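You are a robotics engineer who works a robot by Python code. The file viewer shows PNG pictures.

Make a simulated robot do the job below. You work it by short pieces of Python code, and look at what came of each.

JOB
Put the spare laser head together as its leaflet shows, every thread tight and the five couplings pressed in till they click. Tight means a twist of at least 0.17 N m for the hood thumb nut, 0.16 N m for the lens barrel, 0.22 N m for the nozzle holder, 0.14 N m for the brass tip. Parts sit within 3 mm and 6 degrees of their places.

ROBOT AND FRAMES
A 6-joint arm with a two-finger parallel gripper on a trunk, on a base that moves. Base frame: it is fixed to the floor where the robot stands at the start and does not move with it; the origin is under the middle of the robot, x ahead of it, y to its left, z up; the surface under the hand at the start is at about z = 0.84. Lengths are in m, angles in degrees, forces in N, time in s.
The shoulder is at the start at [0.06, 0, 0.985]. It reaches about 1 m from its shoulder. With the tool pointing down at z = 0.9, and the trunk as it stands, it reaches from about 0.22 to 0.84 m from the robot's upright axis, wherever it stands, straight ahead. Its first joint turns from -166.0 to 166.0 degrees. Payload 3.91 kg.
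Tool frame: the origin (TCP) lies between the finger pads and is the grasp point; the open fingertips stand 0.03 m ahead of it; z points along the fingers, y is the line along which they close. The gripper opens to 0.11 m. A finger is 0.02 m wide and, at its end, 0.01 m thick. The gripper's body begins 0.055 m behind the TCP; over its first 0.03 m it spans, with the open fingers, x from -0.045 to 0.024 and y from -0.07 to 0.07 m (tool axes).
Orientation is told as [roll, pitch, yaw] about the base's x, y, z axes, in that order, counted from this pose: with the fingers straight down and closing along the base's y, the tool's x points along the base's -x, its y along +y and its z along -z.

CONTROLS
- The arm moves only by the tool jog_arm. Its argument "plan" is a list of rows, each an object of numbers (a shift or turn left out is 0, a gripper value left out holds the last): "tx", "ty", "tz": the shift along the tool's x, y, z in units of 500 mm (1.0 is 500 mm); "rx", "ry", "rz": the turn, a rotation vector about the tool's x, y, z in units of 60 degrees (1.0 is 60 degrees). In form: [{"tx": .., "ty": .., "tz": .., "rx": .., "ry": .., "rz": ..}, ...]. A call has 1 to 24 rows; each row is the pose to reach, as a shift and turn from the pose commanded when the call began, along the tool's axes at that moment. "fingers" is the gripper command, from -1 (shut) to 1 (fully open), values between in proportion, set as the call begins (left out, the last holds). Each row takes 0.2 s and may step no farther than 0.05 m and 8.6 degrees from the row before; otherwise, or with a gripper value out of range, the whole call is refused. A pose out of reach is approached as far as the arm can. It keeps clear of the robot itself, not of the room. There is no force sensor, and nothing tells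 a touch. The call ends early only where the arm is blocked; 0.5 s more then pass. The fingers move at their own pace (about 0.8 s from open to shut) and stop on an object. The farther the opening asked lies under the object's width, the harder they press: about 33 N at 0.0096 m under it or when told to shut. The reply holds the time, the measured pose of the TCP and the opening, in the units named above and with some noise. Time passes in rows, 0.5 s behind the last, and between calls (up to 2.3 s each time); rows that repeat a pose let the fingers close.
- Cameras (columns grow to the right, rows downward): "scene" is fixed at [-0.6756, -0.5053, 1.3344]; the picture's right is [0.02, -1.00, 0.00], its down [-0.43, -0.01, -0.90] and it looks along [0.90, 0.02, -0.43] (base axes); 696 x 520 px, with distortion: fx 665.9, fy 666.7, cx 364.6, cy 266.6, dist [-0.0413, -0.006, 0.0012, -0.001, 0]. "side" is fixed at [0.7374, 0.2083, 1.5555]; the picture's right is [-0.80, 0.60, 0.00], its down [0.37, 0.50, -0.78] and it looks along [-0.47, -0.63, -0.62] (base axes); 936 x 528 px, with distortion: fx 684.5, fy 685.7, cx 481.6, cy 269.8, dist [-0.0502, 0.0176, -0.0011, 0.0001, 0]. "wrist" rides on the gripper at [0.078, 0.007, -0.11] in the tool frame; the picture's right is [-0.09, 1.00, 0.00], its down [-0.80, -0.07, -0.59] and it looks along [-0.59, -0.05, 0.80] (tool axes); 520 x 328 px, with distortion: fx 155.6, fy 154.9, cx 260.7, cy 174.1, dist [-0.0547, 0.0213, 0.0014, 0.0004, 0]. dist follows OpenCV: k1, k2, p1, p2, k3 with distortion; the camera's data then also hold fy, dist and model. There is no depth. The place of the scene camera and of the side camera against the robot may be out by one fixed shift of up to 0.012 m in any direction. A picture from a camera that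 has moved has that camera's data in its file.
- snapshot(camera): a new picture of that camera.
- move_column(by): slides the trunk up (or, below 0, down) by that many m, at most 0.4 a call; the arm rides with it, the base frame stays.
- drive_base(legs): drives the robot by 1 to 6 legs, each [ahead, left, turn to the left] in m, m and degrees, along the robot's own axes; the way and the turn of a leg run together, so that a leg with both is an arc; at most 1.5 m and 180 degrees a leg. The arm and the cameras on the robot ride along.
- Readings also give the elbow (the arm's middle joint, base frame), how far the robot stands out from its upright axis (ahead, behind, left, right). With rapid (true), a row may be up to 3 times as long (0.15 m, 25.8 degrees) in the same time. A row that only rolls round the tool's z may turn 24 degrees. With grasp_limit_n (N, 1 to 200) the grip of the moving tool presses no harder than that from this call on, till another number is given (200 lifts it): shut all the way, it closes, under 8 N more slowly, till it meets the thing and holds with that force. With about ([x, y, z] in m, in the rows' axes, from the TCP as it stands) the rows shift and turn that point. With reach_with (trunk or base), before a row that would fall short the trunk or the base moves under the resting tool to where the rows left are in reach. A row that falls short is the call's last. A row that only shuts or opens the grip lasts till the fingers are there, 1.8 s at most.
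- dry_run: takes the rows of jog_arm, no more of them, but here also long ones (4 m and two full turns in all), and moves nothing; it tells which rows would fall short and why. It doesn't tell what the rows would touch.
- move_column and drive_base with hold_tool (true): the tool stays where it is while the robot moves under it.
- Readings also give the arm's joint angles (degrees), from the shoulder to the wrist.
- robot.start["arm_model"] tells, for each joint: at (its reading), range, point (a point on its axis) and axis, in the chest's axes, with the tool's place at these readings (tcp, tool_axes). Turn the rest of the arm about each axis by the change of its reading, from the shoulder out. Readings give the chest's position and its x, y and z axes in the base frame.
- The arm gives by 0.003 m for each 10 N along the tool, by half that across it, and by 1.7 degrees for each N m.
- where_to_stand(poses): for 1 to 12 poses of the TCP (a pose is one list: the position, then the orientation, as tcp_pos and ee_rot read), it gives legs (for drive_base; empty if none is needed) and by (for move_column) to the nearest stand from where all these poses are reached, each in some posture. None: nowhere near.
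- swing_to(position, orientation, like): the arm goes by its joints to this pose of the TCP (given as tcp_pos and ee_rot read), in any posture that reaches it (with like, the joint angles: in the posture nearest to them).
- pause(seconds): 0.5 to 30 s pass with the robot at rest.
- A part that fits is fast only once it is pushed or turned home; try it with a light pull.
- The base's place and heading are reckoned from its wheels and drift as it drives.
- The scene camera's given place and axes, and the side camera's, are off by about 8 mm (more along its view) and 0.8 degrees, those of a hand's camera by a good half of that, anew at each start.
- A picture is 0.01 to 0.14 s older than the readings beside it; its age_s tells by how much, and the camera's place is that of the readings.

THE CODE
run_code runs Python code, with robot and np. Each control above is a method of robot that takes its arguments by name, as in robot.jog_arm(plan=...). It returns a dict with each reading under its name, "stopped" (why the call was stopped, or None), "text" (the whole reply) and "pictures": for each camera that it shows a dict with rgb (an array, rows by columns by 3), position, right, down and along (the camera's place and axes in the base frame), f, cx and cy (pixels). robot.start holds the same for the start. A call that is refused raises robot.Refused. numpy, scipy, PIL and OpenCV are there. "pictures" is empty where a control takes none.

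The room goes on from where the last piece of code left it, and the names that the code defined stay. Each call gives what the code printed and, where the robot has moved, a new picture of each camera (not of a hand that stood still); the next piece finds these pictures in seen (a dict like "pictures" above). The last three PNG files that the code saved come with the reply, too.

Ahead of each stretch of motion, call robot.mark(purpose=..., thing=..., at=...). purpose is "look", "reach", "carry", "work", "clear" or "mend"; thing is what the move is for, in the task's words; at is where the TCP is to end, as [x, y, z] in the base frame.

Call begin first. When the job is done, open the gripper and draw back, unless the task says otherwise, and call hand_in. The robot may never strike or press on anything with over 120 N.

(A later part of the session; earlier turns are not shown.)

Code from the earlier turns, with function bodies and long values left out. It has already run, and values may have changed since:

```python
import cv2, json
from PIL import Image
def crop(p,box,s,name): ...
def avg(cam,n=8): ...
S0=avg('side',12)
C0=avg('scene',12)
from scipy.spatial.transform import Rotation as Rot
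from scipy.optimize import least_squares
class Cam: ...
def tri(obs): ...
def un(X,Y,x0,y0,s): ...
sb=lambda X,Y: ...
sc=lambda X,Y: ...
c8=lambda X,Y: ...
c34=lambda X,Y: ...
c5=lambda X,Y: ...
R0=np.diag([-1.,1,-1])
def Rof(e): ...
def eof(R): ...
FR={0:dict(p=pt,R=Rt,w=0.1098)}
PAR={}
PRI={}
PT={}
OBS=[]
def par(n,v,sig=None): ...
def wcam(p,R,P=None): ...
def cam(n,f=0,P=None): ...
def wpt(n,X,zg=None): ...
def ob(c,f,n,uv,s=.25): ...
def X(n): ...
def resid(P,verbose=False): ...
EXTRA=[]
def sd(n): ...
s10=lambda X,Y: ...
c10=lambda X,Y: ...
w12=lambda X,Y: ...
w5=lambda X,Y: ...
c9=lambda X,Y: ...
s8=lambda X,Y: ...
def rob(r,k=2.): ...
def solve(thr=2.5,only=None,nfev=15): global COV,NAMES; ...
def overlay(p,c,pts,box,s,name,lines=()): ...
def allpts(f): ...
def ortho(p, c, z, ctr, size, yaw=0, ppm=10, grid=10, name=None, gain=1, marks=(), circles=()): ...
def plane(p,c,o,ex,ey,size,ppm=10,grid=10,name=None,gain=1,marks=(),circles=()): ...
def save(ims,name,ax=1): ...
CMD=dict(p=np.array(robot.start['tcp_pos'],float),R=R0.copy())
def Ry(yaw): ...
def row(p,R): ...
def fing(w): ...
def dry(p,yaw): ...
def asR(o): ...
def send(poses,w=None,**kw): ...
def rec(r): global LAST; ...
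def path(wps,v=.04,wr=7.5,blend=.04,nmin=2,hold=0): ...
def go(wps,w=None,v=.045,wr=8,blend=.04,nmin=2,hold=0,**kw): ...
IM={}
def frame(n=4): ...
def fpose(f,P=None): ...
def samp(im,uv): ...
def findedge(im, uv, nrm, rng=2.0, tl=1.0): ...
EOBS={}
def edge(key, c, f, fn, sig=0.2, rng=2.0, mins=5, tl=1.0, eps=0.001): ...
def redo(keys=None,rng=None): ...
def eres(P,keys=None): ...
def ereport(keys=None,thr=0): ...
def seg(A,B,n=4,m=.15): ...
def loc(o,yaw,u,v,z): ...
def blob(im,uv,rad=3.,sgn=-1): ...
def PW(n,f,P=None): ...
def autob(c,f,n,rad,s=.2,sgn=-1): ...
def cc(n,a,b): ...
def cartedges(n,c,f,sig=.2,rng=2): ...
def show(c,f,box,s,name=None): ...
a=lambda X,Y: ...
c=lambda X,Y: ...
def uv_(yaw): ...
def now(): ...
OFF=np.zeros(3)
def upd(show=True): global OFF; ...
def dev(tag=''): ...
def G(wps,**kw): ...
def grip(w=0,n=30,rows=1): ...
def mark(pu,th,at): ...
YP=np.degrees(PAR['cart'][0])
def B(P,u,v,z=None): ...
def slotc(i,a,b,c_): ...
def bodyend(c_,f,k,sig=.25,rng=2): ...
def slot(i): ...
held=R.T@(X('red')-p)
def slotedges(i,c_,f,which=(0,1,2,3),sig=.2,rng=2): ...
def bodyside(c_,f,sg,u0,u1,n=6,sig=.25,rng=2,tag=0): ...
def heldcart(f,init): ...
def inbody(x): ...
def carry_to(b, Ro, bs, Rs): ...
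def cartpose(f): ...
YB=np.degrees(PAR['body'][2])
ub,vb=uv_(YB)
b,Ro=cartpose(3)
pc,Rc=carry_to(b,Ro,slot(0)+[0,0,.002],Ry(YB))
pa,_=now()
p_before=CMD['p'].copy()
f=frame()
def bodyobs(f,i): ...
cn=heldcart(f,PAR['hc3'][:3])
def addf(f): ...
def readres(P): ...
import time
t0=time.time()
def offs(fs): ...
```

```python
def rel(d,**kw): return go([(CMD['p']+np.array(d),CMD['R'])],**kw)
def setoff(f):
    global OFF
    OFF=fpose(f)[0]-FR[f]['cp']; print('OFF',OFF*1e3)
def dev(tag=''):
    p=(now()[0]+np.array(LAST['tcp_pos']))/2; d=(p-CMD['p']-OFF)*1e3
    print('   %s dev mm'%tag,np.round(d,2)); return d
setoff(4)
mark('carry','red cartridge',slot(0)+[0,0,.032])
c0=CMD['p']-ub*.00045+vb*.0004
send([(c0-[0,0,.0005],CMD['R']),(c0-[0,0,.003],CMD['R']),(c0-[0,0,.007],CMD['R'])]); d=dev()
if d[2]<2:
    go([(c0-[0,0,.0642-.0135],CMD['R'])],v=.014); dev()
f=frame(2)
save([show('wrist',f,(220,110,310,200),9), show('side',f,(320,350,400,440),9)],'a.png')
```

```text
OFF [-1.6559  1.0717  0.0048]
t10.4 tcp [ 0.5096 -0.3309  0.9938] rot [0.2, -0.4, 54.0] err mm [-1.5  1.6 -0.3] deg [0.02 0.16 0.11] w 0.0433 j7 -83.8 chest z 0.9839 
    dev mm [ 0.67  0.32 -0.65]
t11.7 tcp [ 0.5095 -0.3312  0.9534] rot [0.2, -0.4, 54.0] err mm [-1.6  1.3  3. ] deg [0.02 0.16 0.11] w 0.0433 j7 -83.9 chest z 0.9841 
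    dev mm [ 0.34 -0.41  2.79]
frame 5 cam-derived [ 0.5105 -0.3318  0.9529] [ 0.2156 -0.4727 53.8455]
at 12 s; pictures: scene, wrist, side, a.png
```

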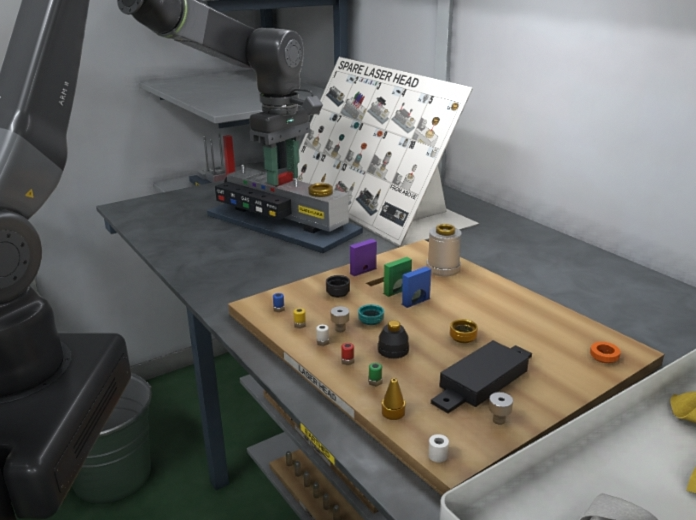

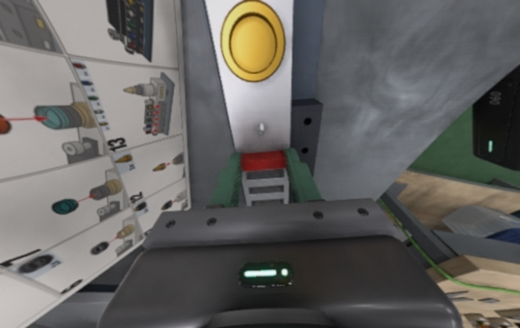

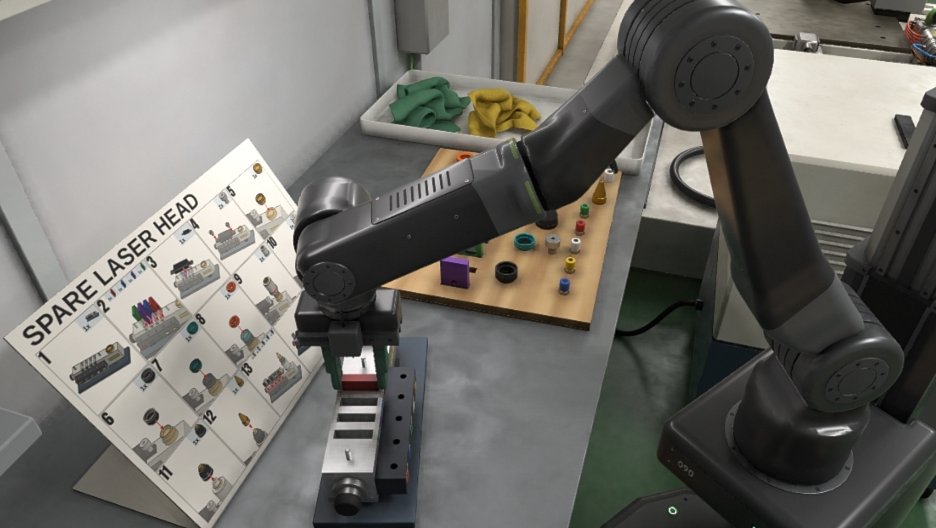

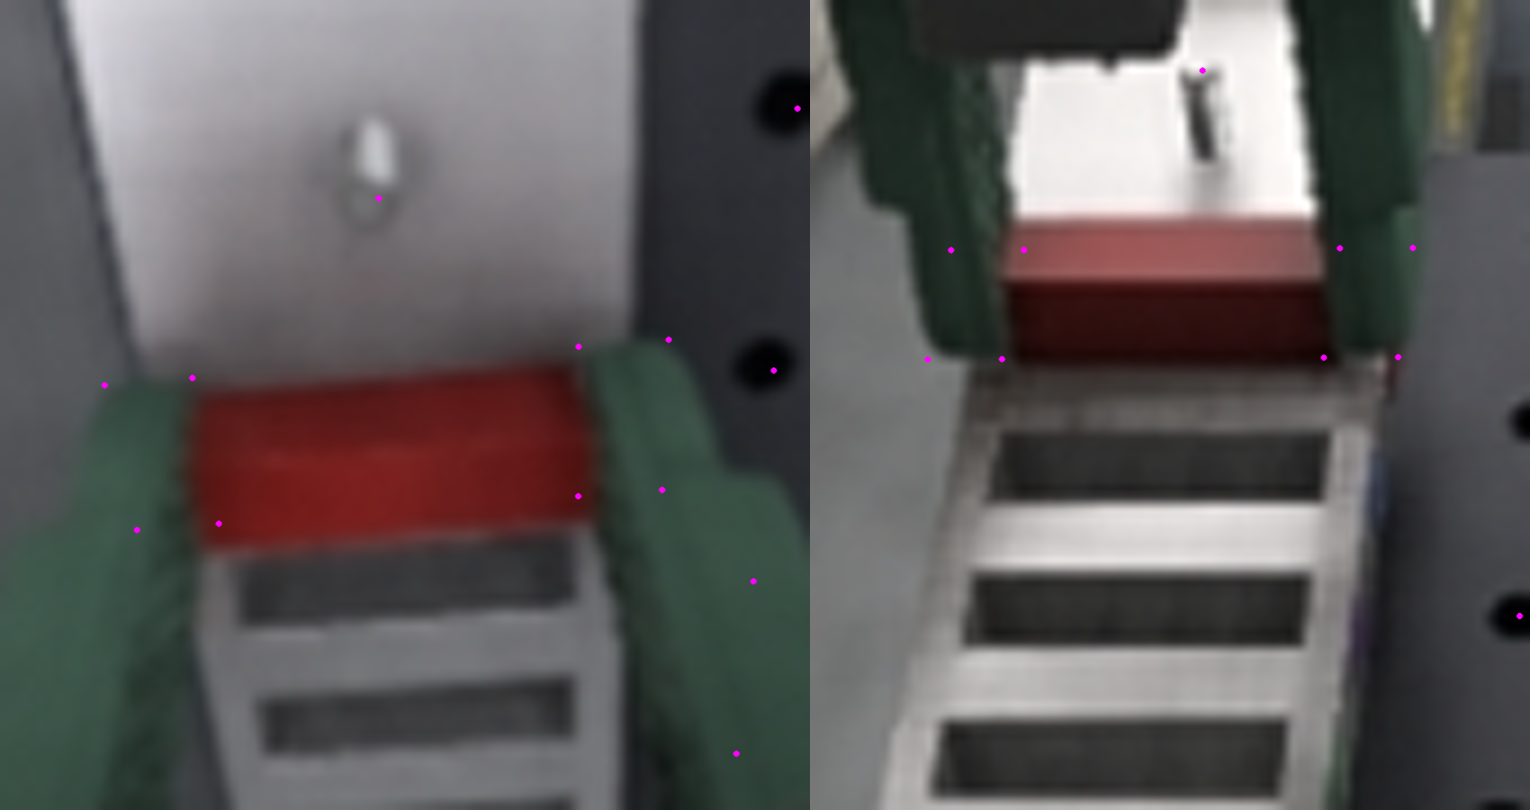

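```python
OFFB=np.array([-1.7,1.07,0])*1e-3; OFFP=np.array([0,1.15,1.05])*1e-3
def release(w,up=0.,n=2):
    return send([(CMD['p']+[0,0,up],CMD['R'])]*n,w)
def fetch_cart(n,name,i):
    global OFF
    p0=CMD['p'].copy(); t=X(n)+[0,0,.03-.012]-OFFP
    mark('reach',name,t+OFFP)
    go([(np.r_[p0[:2],1.0],CMD['R']),(np.r_[t[:2],.985],YP),(t+[0,0,.018],YP),(t,YP)],blend=.025); OFF=OFFP; dev()
    grip(0,25)
    s=slot(i)+[0,0,.018+.0625+.008]-OFFB
    mark('carry',name,slot(i)+[0,0,.034])
    go([(t+[0,0,.025],YP),(np.r_[t[:2],1.04],YP),(np.r_[s[:2],1.04],YB),(s,YB)],blend=.03); OFF=OFFB; dev()
def meas_cart(i):
    global cn
    f=frame(); addf(f)
    FR[f]['p']=FR[f]['p']; PAR['f%d'%f][:3]=CMD['p']+OFF-fpose(f)[0]
    bodyside('wrist',f,1,-.13+.02*i,-.06,5,.3,2); bodyside('wrist',f,-1,-.13+.02*i,-.06,5,.3,2)
    for n in('h_y','h_w'): autob('wrist',f,n,5,.15)
    cn=heldcart(f,[0,0,.018]); k='hc%d'%f
    EOBS.pop(((k,(1,-1,1),(1,1,1)),'wrist',f))
    for it in range(2):
        lsolve(f,['f%d'%f,k]); redo(lambda k:k[2]==f,1.5)
    lsolve(f,['f%d'%f,k]); ereport([q for q in EOBS if q[2]==f],.4); print(PAR[k],sd(k)); offs([f])
    print('bottom',inbody(cn(0,0,1)(PAR)),'top',inbody(cn(0,0,0)(PAR)),'slot',inbody(slot(i)),'ends',inbody(cn(0,1,1)(PAR)),inbody(cn(0,-1,1)(PAR)))
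    save([show('wrist',f,(220,110,310,210),8), show('side',f,(315,325+14*i,400,425+14*i),8)],'a.png')
    return f
def lsolve(fs,names,extra=None):
    global COV,NAMES
    fs=[fs] if np.isscalar(fs) else fs
    sz=np.cumsum([0]+[len(PAR[n]) for n in names]); ek=[k for k in EOBS if k[2] in fs]; os_=[o for o in OBS if o[1] in fs]
    def unp(x):
        P=dict(PAR); P.update({n:x[sz[i]:sz[i+1]] for i,n in enumerate(names)}); return P
    def fun(x):
        P=unp(x); r=[rob(v*EOBS[k]['wt']) for k,v in eres(P,ek).items()]
        r+=[rob((cam(c,f,P).proj(PW(n,f,P))-uv)/s) for c,f,n,uv,s in os_]
        r+=[(P[n]-PRI[n][0])/PRI[n][1] for n in names if n in PRI]
        for f in fs:
            if 'f%d'%f in names:
                p,R=fpose(f,P); r+=[(p-FR[f]['rp'])/.0006,cv2.Rodrigues(R@FR[f]['rR'].T)[0].ravel()/.0015]
        if extra: r.append(extra(P))
        return np.concatenate(r)
    r=least_squares(fun,np.concatenate([PAR[n] for n in names]),x_scale=1e-3,max_nfev=12)
    PAR.update(unp(r.x)); COV=np.linalg.pinv(r.jac.T@r.jac); NAMES={n:slice(sz[i],sz[i+1]) for i,n in enumerate(names)}
    return r.cost
mark('clear','red cartridge',slot(0)+[0,0,.08])
release(.062,.002,1)
fetch_cart('blu','blue cartridge',1)
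f=meas_cart(1)
```

```text
t12.5 tcp [ 0.5098 -0.3313  0.9533] rot [0.3, -0.4, 54.0] err mm [-1.3  1.2  0.9] deg [0.08 0.24 0.11] w 0.0622 j7 -83.9 chest z 0.9839 
t16.4 tcp [ 0.1665 -0.5631  0.9251] rot [0.0, 0.1, 38.3] err mm [1.9 2.5 2.8] deg [-0.06  0.08 -0.04] w 0.0622 j7 -110.9 chest z 0.9842 
    dev mm [1.16 0.33 1.53]
t17.8 tcp [ 0.1664 -0.5629  0.925 ] rot [0.2, 0.1, 38.3] err mm [1.8 2.7 2.7] deg [ 0.09  0.2  -0.04] w 0.0434 j7 -110.9 chest z 0.9842 
t21.7 tcp [ 0.5269 -0.3118  1.0073] rot [0.1, -0.2, 53.8] err mm [0.9 0.7 0.3] deg [ 0.22 -0.04 -0.15] w 0.0433 j7 -80.9 chest z 0.9842 
    dev mm [ 2.34 -0.58 -0.44]
frame 6 cam-derived [ 0.5267 -0.3113  1.0058] [ 0.2261 -0.0766 53.7878]
   (('hc6', (1, -1, 0.4), (1, -1, 1)), 'wrist', 6) 2 mean 0.22 rms 0.49
   (('hc6', (1, -1, 1), (1, 1, 1)), 'scene', 6) 4 mean -0.08 rms 0.84
[ 0.001  -0.0001  0.0196 -0.0019  0.009  -0.0002] [0.0002 0.0002 0.0003 0.0036 0.0036 0.0042]
6 true-cmd [ 0.2   1.59 -0.48] true-read [-0.72  0.94 -0.8 ] rot [ 0.21  0.02 -0.15]
bottom [-11.8241  -0.9908   5.8618] top [-11.4344  -1.2613  68.3792] slot [-12.0292  -0.       0.    ] ends [-11.7751  20.9067   5.9562] [-11.873  -22.8884   5.7673]
at 22 s; pictures: scene, wrist, side, a.png
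```

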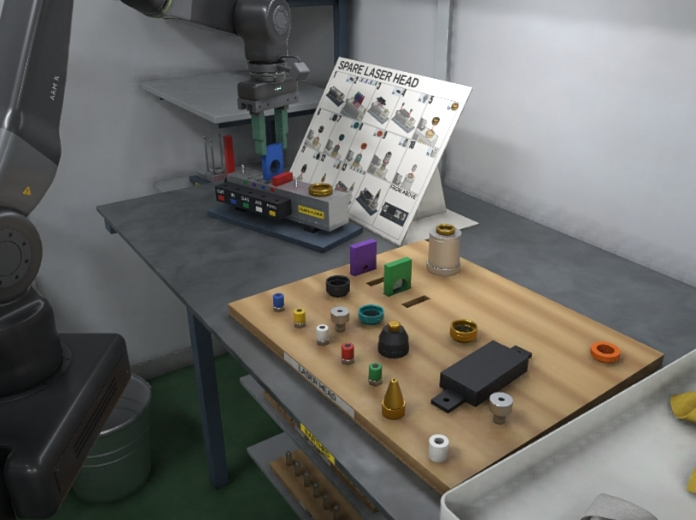

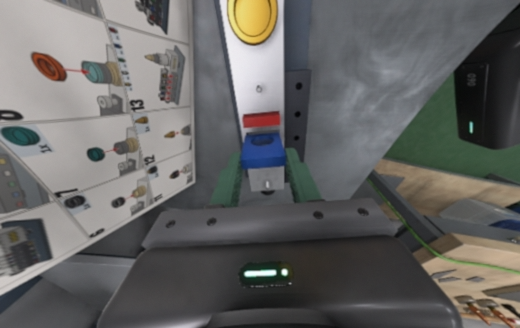

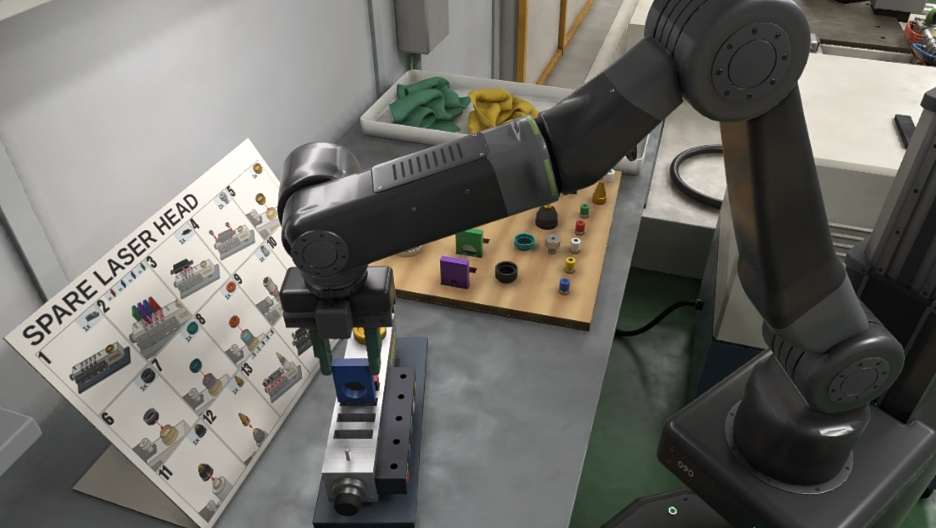

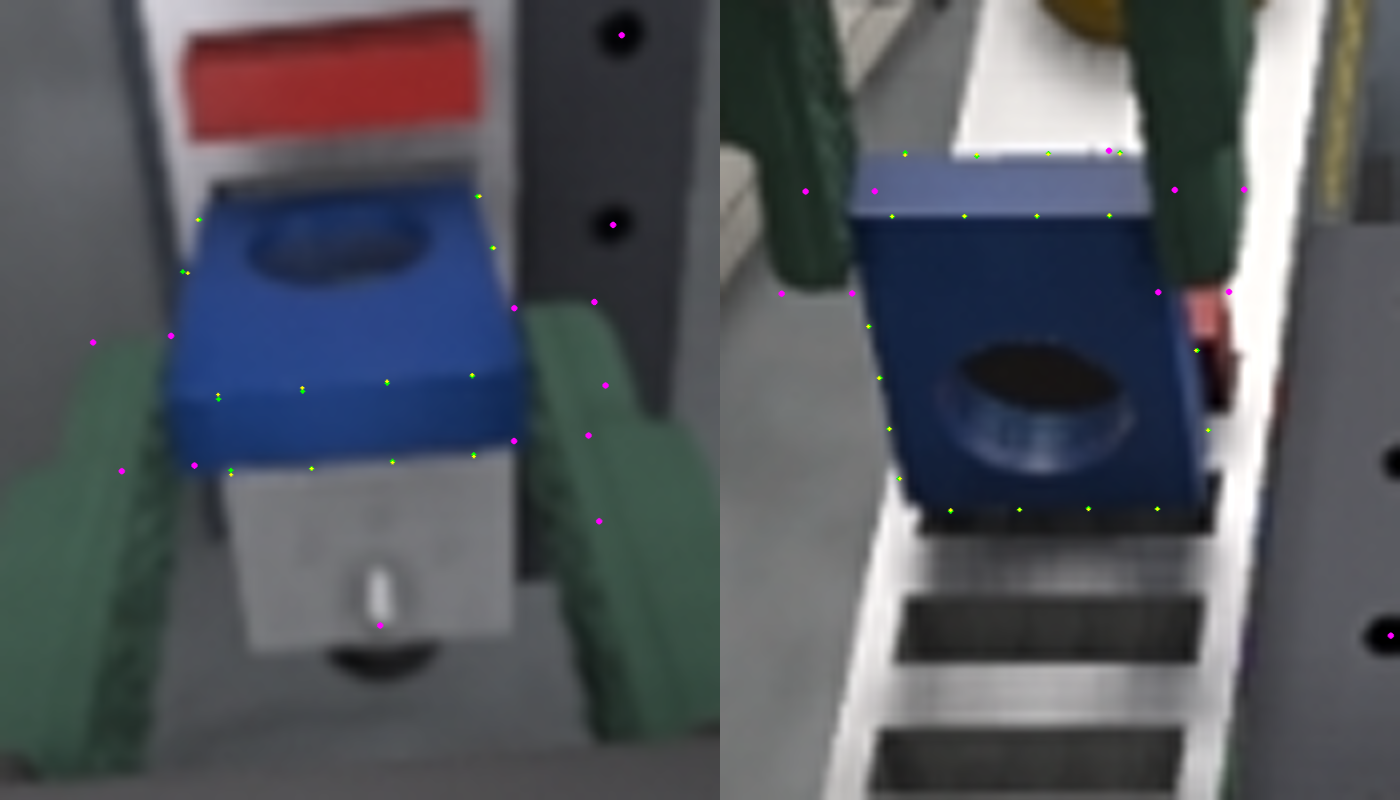

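```python
def carry_to(f,b,Ro,bs,Rs):
    D=Rs@Ro.T; p,R=fpose(f); pn=bs+D@(p-b)
    return FR[f]['cp']+(pn-p),D@FR[f]['cR']
def insert_cart(f,i,name):
    setoff(f); b,Ro=cartpose(f)
    c0,Rc=carry_to(f,b,Ro,slot(i),Ry(YB))
    mark('carry',name,slot(i)+[0,0,.034])
    send([(c0+[0,0,.003],Rc),(c0+[0,0,.001],Rc),(c0-[0,0,.002],Rc),(c0-[0,0,.006],Rc)]); d=dev()
    if d[2]>2.5: return False
    go([(c0-[0,0,.0475],Rc)],v=.016); d=dev()
    return d[2]<3.2
ok=insert_cart(f,1,'blue cartridge'); print(ok)
if ok:
    mark('clear','blue cartridge',slot(1)+[0,0,.08])
    release(.062,.001,1)
    fetch_cart('pur','purple cartridge',2)
    f=meas_cart(2)
```

```text
OFF [ 0.2044  1.5918 -0.4788]
t23.0 tcp [ 0.5235 -0.3102  0.9952] rot [-0.4, -0.6, 54.3] err mm [-1.   2.   0.1] deg [ 0.11 -0.27  0.21] w 0.0433 j7 -81.6 chest z 0.9842 
    dev mm [-1.04  0.61  1.05]
t24.5 tcp [ 0.5251 -0.3108  0.9559] rot [-0.2, -0.1, 54.2] err mm [0.6 1.4 2.3] deg [-0.18  0.19  0.11] w 0.0433 j7 -81.1 chest z 0.9842 
    dev mm [0.39 0.29 1.81]
True
t25.2 tcp [ 0.5261 -0.31    0.9571] rot [-0.1, -0.2, 54.2] err mm [1.6 2.2 2.5] deg [-0.04  0.21  0.11] w 0.062 j7 -81.2 chest z 0.9842 
t28.6 tcp [ 0.2608 -0.4873  0.9242] rot [-0.2, -0.1, 38.4] err mm [-2.2  0.4  1.9] deg [-0.09 -0.2   0.06] w 0.062 j7 -98.9 chest z 0.9839 
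    dev mm [-2.65 -0.78  0.19]
t29.8 tcp [ 0.261  -0.4871  0.9238] rot [0.1, -0.2, 38.4] err mm [-2.   0.6  1.5] deg [ 0.2  -0.09  0.06] w 0.0433 j7 -98.9 chest z 0.9839 
t33.6 tcp [ 0.5389 -0.2912  1.0093] rot [0.1, 0.1, 53.6] err mm [-1.2  1.8  2.3] deg [-0.02  0.14 -0.35] w 0.0433 j7 -78.3 chest z 0.9853 
    dev mm [0.93 0.95 2.42]
frame 7 cam-derived [ 0.5402 -0.29    1.0095] [ 0.1466  0.1455 53.6652]
   (('hc7', (1, -1, 0.4), (1, -1, 1)), 'wrist', 7) 2 mean 0.20 rms 0.64
   (('hc7', (1, 1, 0.4), (1, 1, 1)), 'wrist', 7) 2 mean -0.52 rms 1.11
[-0.0022 -0.0001  0.0177  0.0015  0.014   0.0008] [0.0002 0.0002 0.0003 0.0036 0.0035 0.0041]
7 true-cmd [-1.37  1.3   2.25] true-read [-0.14 -0.5  -0.07] rot [-0.06  0.14 -0.28]
bottom [13.5631 -0.2599 10.5129] top [14.5821 -0.2541 73.0238] slot [12.0292  0.      0.    ] ends [13.6822 21.6376 10.5089] [ 13.4439 -22.1574  10.5168]
at 34 s; pictures: scene, wrist, side, a.png
```

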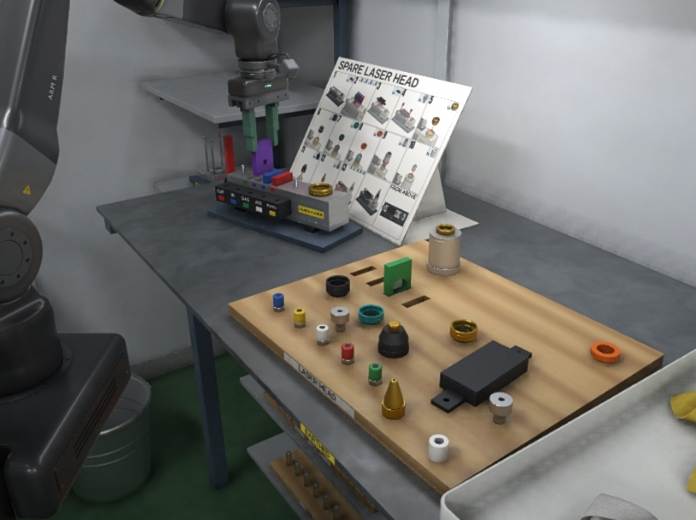

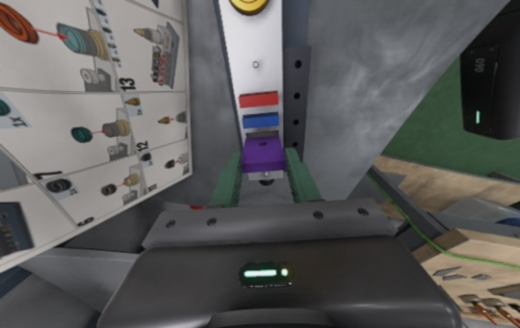

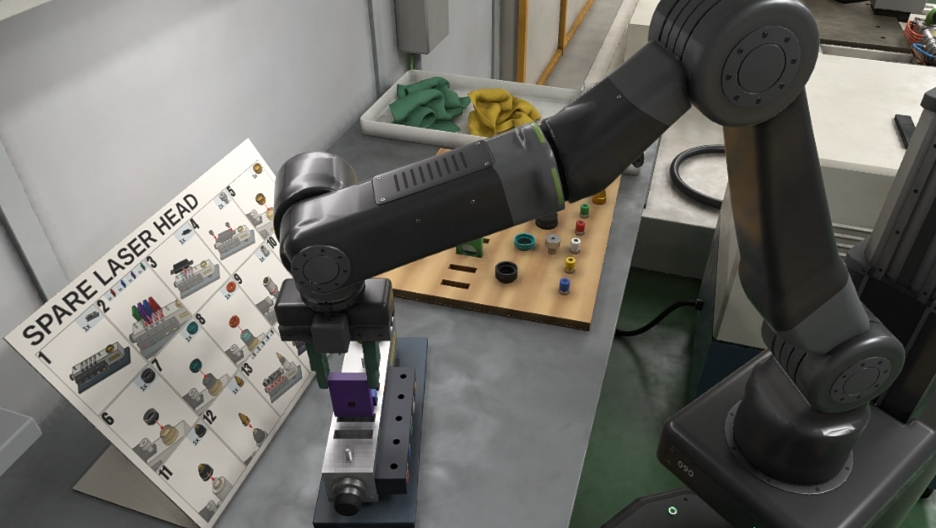

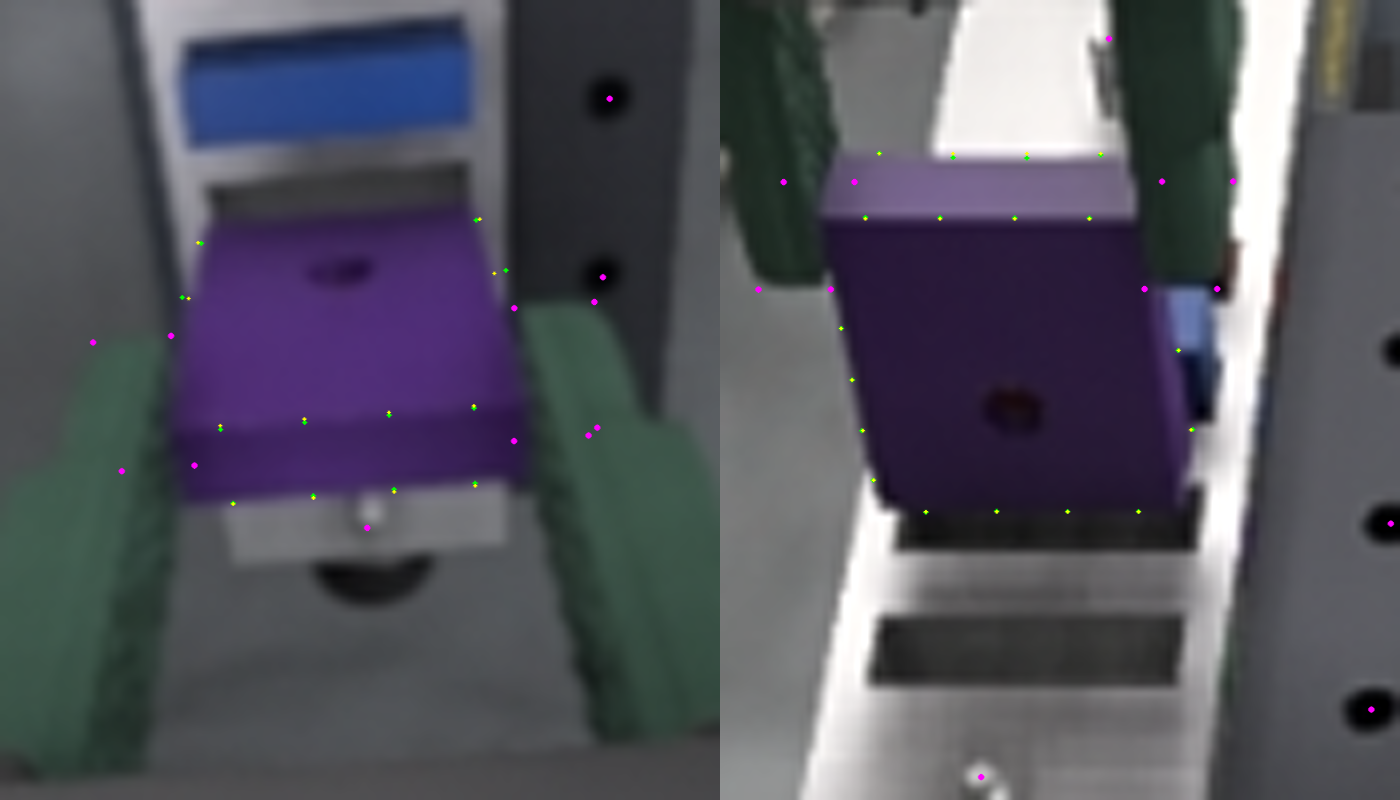

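```python
ok=insert_cart(f,2,'purple cartridge'); print(ok)
if ok:
    mark('clear','purple cartridge',slot(2)+[0,0,.08])
    release(.062,.001,1)
    OFFP=np.array([0,1.3,1.8])*1e-3; OFFB=np.array([-1,1.3,.6])*1e-3
    fetch_cart('grn','green cartridge',3)
    f=meas_cart(3)
```

```text
OFF [-1.3701  1.3023  2.2493]
t35.5 tcp [ 0.5377 -0.2941  0.9932] rot [0.3, -0.9, 53.9] err mm [-0.6  1.1  2.8] deg [ 0.15  0.26 -0.37] w 0.0433 j7 -79.5 chest z 0.9853 
    dev mm [ 0.55 -0.43  0.  ]
t36.7 tcp [ 0.5373 -0.2943  0.9528] rot [0.3, -0.9, 53.9] err mm [-1.   0.9  3.9] deg [ 0.15  0.26 -0.37] w 0.0433 j7 -79.6 chest z 0.9844 
    dev mm [ 0.53 -0.84  0.94]
True
t38.1 tcp [ 0.5364 -0.295   0.9515] rot [0.2, -0.9, 54.4] err mm [-1.9  0.2  1.6] deg [0.09 0.18 0.13] w 0.0621 j7 -80.2 chest z 0.9857 
t41.9 tcp [ 0.1959 -0.5384  0.9219] rot [0.1, -0.2, 38.8] err mm [-1.4  1.3  0.4] deg [ 0.2  -0.09  0.46] w 0.0621 j7 -107.8 chest z 0.9849 
    dev mm [-1.3  -0.61 -1.91]
t43.3 tcp [ 0.1948 -0.5395  0.9228] rot [-0.1, 0.0, 38.1] err mm [-2.5  0.2  1.3] deg [-0.08 -0.06 -0.24] w 0.0432 j7 -107.3 chest z 0.9849 
t47.4 tcp [ 0.5522 -0.2754  1.009 ] rot [0.0, 0.2, 53.8] err mm [-1.4 -1.6  2.6] deg [-0.16  0.12 -0.15] w 0.0431 j7 -76.1 chest z 0.9836 
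    dev mm [-1.04 -2.45  1.09]
frame 8 cam-derived [ 0.5512 -0.2737  1.0071] [ 0.1968  0.1074 53.6476]
   (('hc8', (1, -1, 0), (1, 1, 0)), 'side', 8) 2 mean -0.78 rms 0.78
   (('hc8', (-1, -1, 0), (-1, 1, 0)), 'side', 8) 4 mean 0.27 rms 0.76
   (('hc8', (-1, -1, 1), (-1, 1, 1)), 'side', 8) 3 mean -0.49 rms 0.61
   (('hc8', (1, -1, 0), (1, 1, 0)), 'wrist', 8) 4 mean -0.48 rms 0.49
   (('hc8', (1, -1, 0.4), (1, -1, 1)), 'wrist', 8) 2 mean 0.92 rms 0.96
   (('hc8', (1, 1, 0.4), (1, 1, 1)), 'wrist', 8) 2 mean -0.33 rms 0.73
   (('hc8', (-1, 1, 0.3), (-1, 1, 1)), 'scene', 8) 3 mean 0.09 rms 0.40
   (('hc8', (1, -1, 0.3), (1, -1, 1)), 'scene', 8) 4 mean 0.82 rms 0.83
   (('hc8', (1, -1, 1), (1, 1, 1)), 'scene', 8) 4 mean -0.47 rms 0.50
[-0.0013  0.0004  0.0163  0.0036 -0.0305  0.0098] [0.0002 0.0002 0.0003 0.0038 0.0046 0.0044]
8 true-cmd [-2.47 -0.34  0.99] true-read [-1.07  1.28 -1.63] rot [-0.04  0.1  -0.22]
bottom [37.0299  0.4942 10.127 ] top [35.2253  0.6737 72.6199] slot [36.0875  0.      0.    ] ends [37.3258 22.39   10.0726] [ 36.7341 -21.4015  10.1813]
at 47 s; pictures: scene, wrist, side, a.png
```

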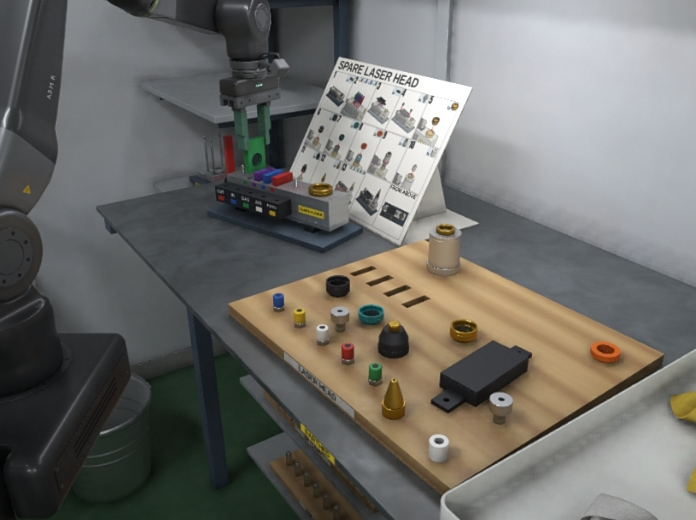

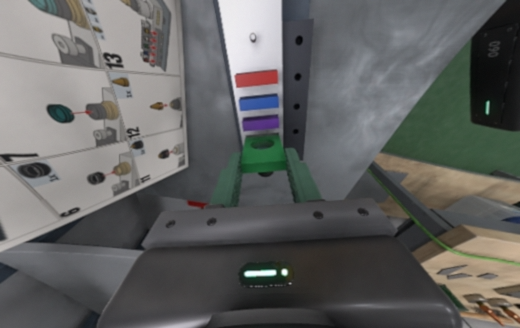

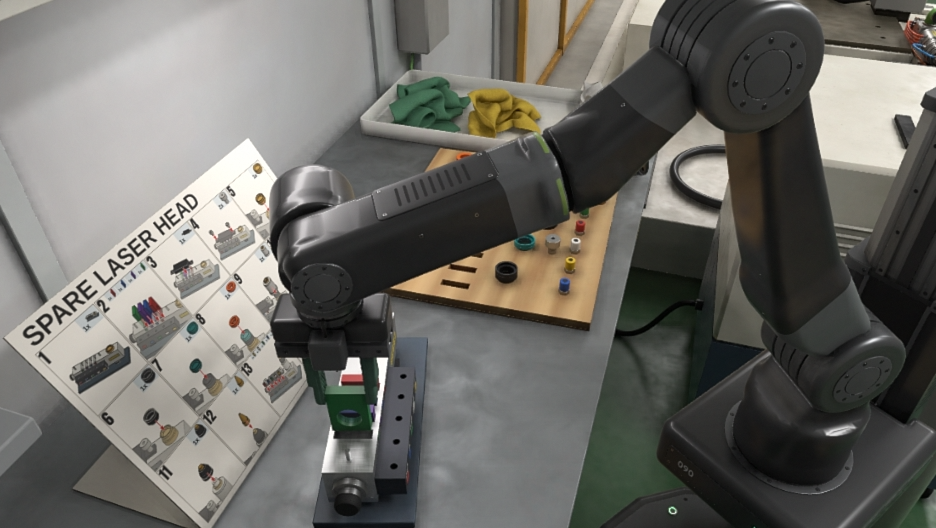

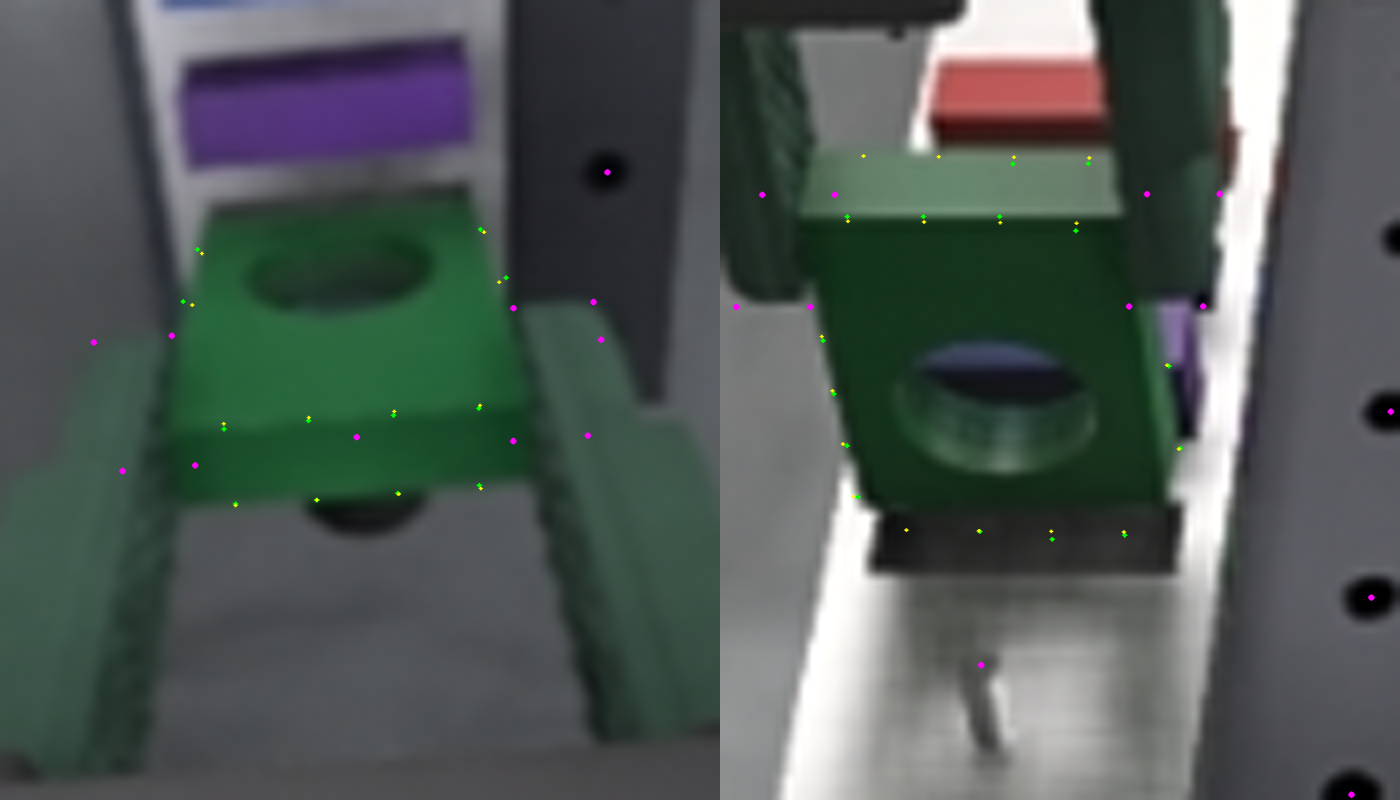

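```python
k='hc8'; PAR[k][:]=[-.0013,0,.0155,0,.005,0]
redo(lambda q:q[2]==8,2.5)
for it in range(2):
    lsolve(8,['f8',k]); redo(lambda q:q[2]==8,1.5)
lsolve(8,['f8',k]); ereport([q for q in EOBS if q[2]==8],.4); print(PAR[k],sd(k)); offs([8])
print('bottom',inbody(cn(0,0,1)(PAR)),'top',inbody(cn(0,0,0)(PAR)),'slot',inbody(slot(3)),'ends',inbody(cn(0,1,1)(PAR)),inbody(cn(0,-1,1)(PAR)))
save([show('wrist',f,(220,110,310,210),8), show('side',f,(315,367,400,467),8)],'a.png')
```

```text
(('hc8', (1, -1, 0), (1, 1, 0)), 'side', 8) 4 mean -0.06 rms 0.40
   (('hc8', (-1, -1, 1), (-1, 1, 1)), 'side', 8) 4 mean 0.13 rms 0.52
   (('hc8', (1, -1, 0.4), (1, -1, 1)), 'wrist', 8) 2 mean 0.30 rms 0.47
   (('hc8', (1, 1, 0.4), (1, 1, 1)), 'wrist', 8) 2 mean -0.23 rms 0.86
   (('hc8', (-1, 1, 0.3), (-1, 1, 1)), 'scene', 8) 4 mean -0.39 rms 0.92
[-0.001   0.      0.0155 -0.001   0.0066  0.0005] [0.0002 0.0002 0.0002 0.0037 0.0037 0.0042]
8 true-cmd [-2.31 -0.31  1.49] true-read [-0.91  1.3  -1.13] rot [-0.04  0.13 -0.22]
bottom [34.4896  0.29   11.3282] top [35.0235  0.1382 73.845 ] slot [36.0875  0.      0.    ] ends [34.5817 22.1875 11.3806] [ 34.3975 -21.6076  11.2758]
at 47 s; pictures: a.png
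```

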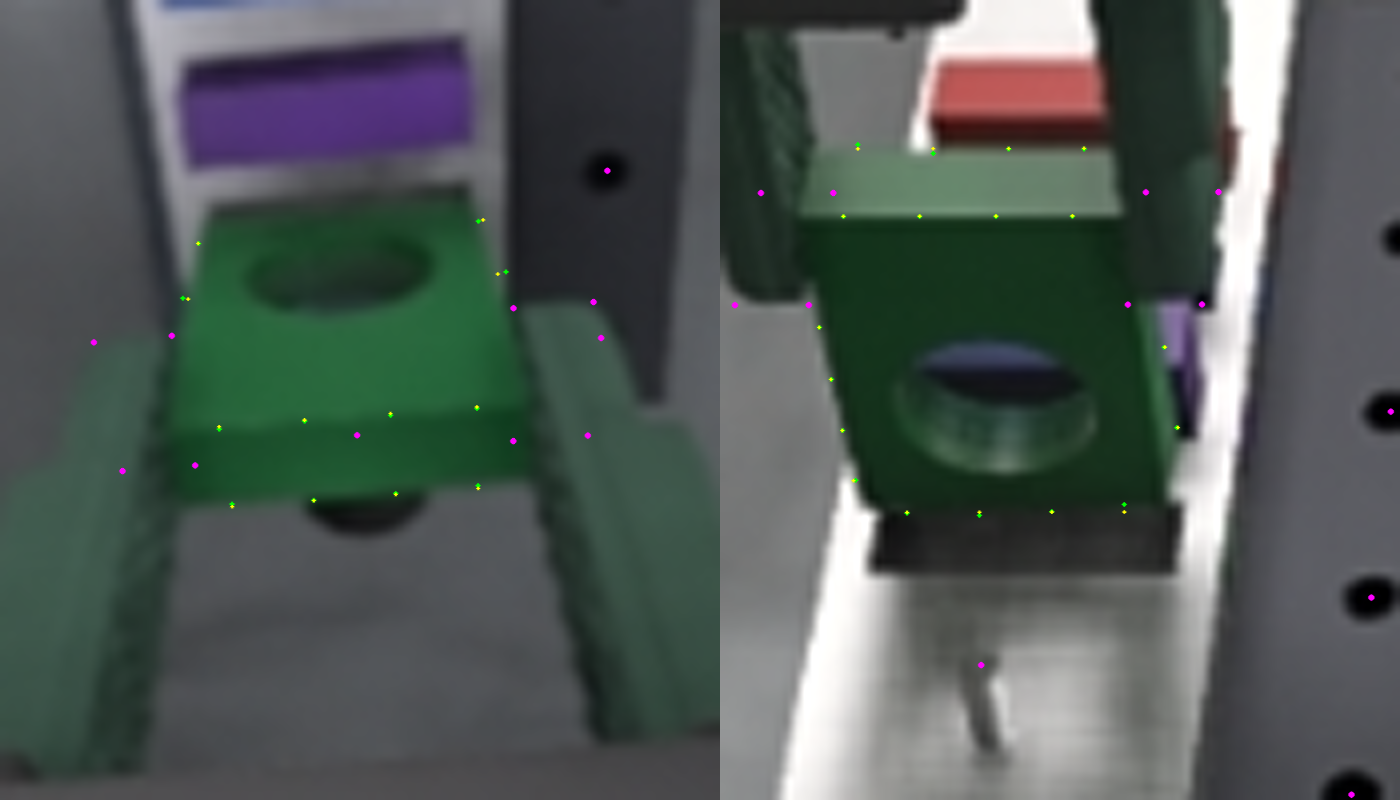

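```python
ok=insert_cart(8,3,'green cartridge'); print(ok)
if ok:
    mark('clear','green cartridge',slot(3)+[0,0,.08])
    release(.062,.001,1)
    hm=(X('hoodA')+X('hoodB'))/2; d=X('hoodA')-X('hoodB'); YH=np.degrees(np.arctan2(d[1],d[0])); print(hm,YH)
    OFF=OFFP; p0=CMD['p']+OFF
    t=np.r_[hm[:2],.879+.03+.012]
    mark('reach','hood',t-[0,0,.027])
    G([(np.r_[p0[:2],1.01],CMD['R']),(np.r_[t[:2],.99],YH),(t,YH)],w=.078,blend=.03); dev()
    f=frame(); addf(f)
    show('wrist',f,(130,0,400,220),5,'a.png'); crop(IM[f]['side'],(310,350,420,500),7,'b.png')
```

```text
OFF [-2.3086 -0.3076  1.4851]
t48.5 tcp [ 0.5534 -0.2734  0.9919] rot [0.0, -0.1, 54.0] err mm [-0.8 -0.3  2.9] deg [-0.23  0.34 -0.2 ] w 0.0431 j7 -76.4 chest z 0.9835 
    dev mm [ 1.06 -0.09  0.44]
t49.6 tcp [ 0.5522 -0.2742  0.9513] rot [0.2, -0.2, 54.0] err mm [-2.  -1.1  3.8] deg [-0.04  0.44 -0.2 ] w 0.0431 j7 -76.6 chest z 0.9856 
    dev mm [ 1.13 -0.44  2.  ]
True
t50.6 tcp [ 0.5552 -0.2723  0.9491] rot [0.0, -0.5, 54.0] err mm [1.  0.8 0.6] deg [ 0.09  0.11 -0.2 ] w 0.0625 j7 -76.5 chest z 0.9834 
[-0.0263 -0.6361  0.8637] -46.05391806412167
t55.7 tcp [-0.0269 -0.6386  0.9205] rot [0.0, 0.3, -46.0] err mm [-0.6 -1.2  1.3] deg [0.22 0.21 0.05] w 0.0781 j7 -45.9 chest z 0.9854 
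    dev mm [-1.   -1.88 -1.24]
frame 9 cam-derived [-0.0269 -0.6377  0.919 ] [  0.1314   0.2027 -46.0343]
at 56 s; pictures: scene, wrist, side, a.png, b.png
```

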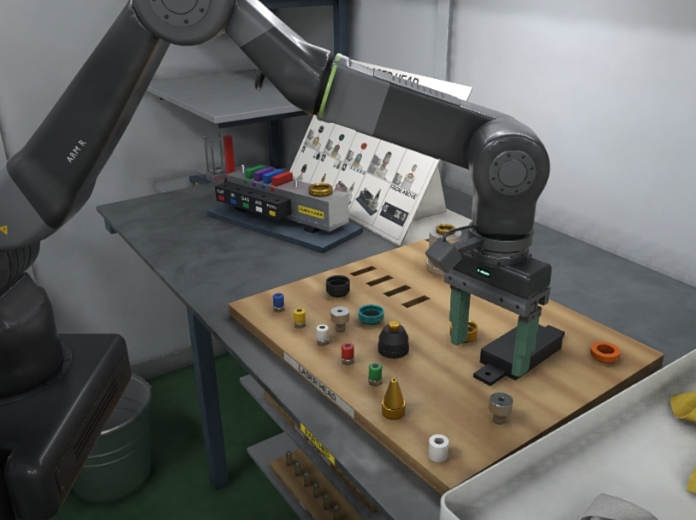

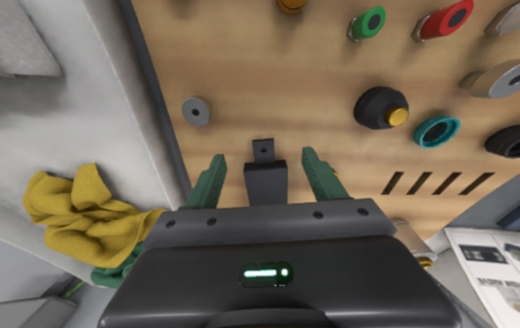

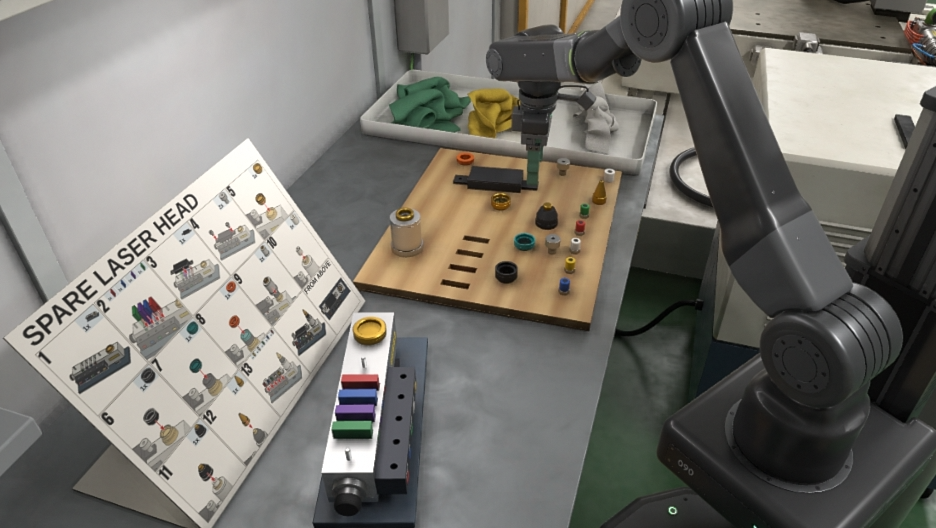

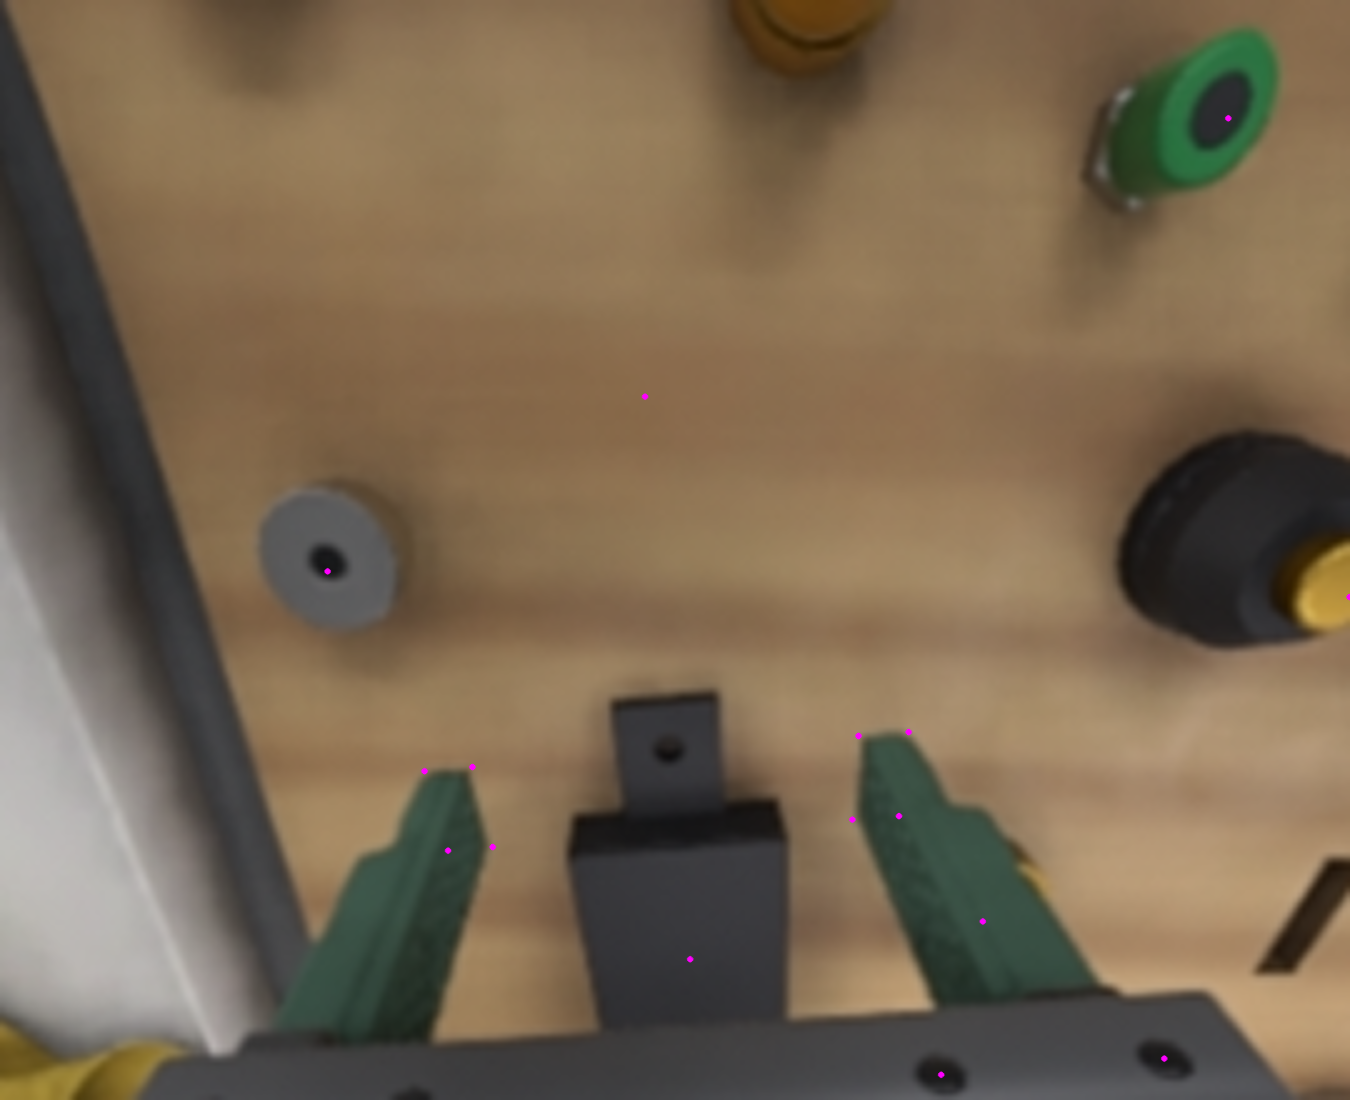

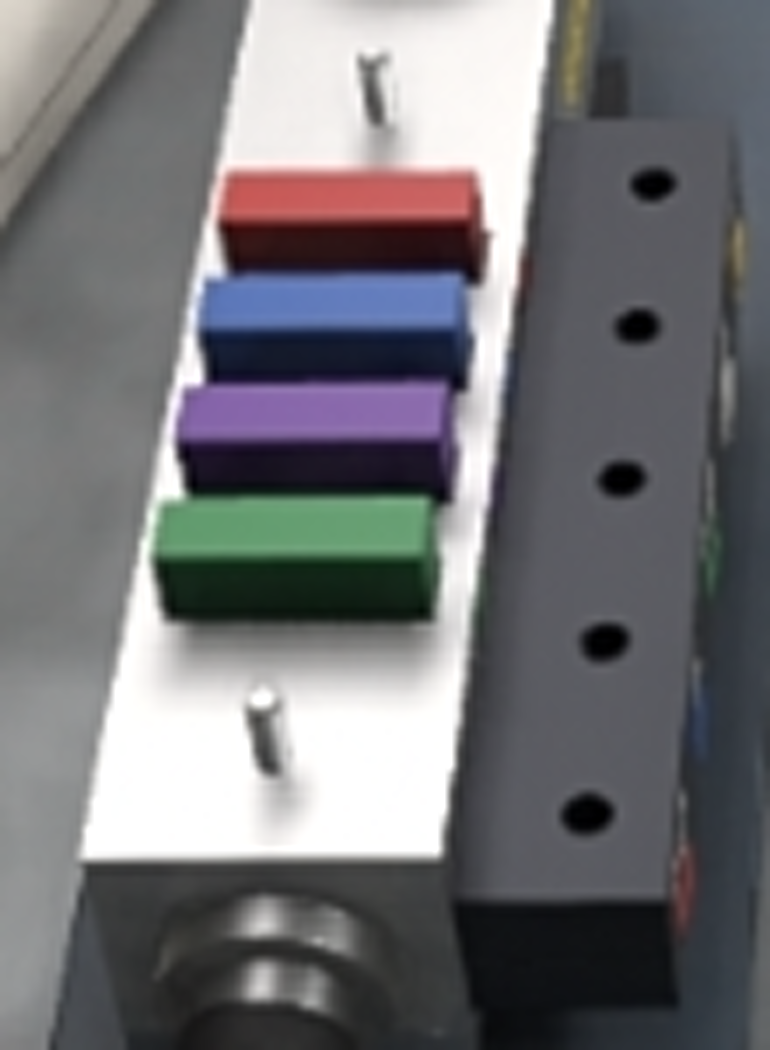

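```python
a=IM[9]['scene']['rgb'].astype(int); b=C0['rgb'].astype(int)
D=np.clip(np.abs(a-b).max(2)*3,0,255).astype(np.uint8)
a=IM[9]['side']['rgb'].astype(int); b=S0['rgb'].astype(int)
D2=np.clip(np.abs(a-b).max(2)*3,0,255).astype(np.uint8)
Image.fromarray(np.concatenate([D[:520],D2[:520]],1)).save('a.png')
crop(IM[9]['scene'],(440,260,630,400),8,'b.png'); crop(IM[9]['side'],(440,120,570,220),11,'c.png')
print(LAST['text'])
```

```text
clock: 55.7
tcp_pos: [-0.0269, -0.6386, 0.9205]
ee_rot: [0.0, 0.3, -46.0]
gripper_width: 0.0781
joint angles: [91.9, 52.5, 0.0, 55.5, -0.1, 71.9, -45.9]
elbow: [0.0485, -0.3129, 1.2847]
joints allow a turn about the tool's z of: [210.0, -120.0]
trunk travel left (down, up): [-0.4, 0.14]
robot x, y, heading: [-0.0038, 0.0045, 0.1]
stands out: [0.28, 0.28, 0.28, 0.694]
chest position: [-0.0007, -0.0026, 0.9854]
chest axes: [[1.0, 0.0, 0.0007], [0.0, 1.0, 0.0024], [-0.0007, -0.0024, 1.0]]
at 56 s; pictures: a.png, b.png, c.png
```

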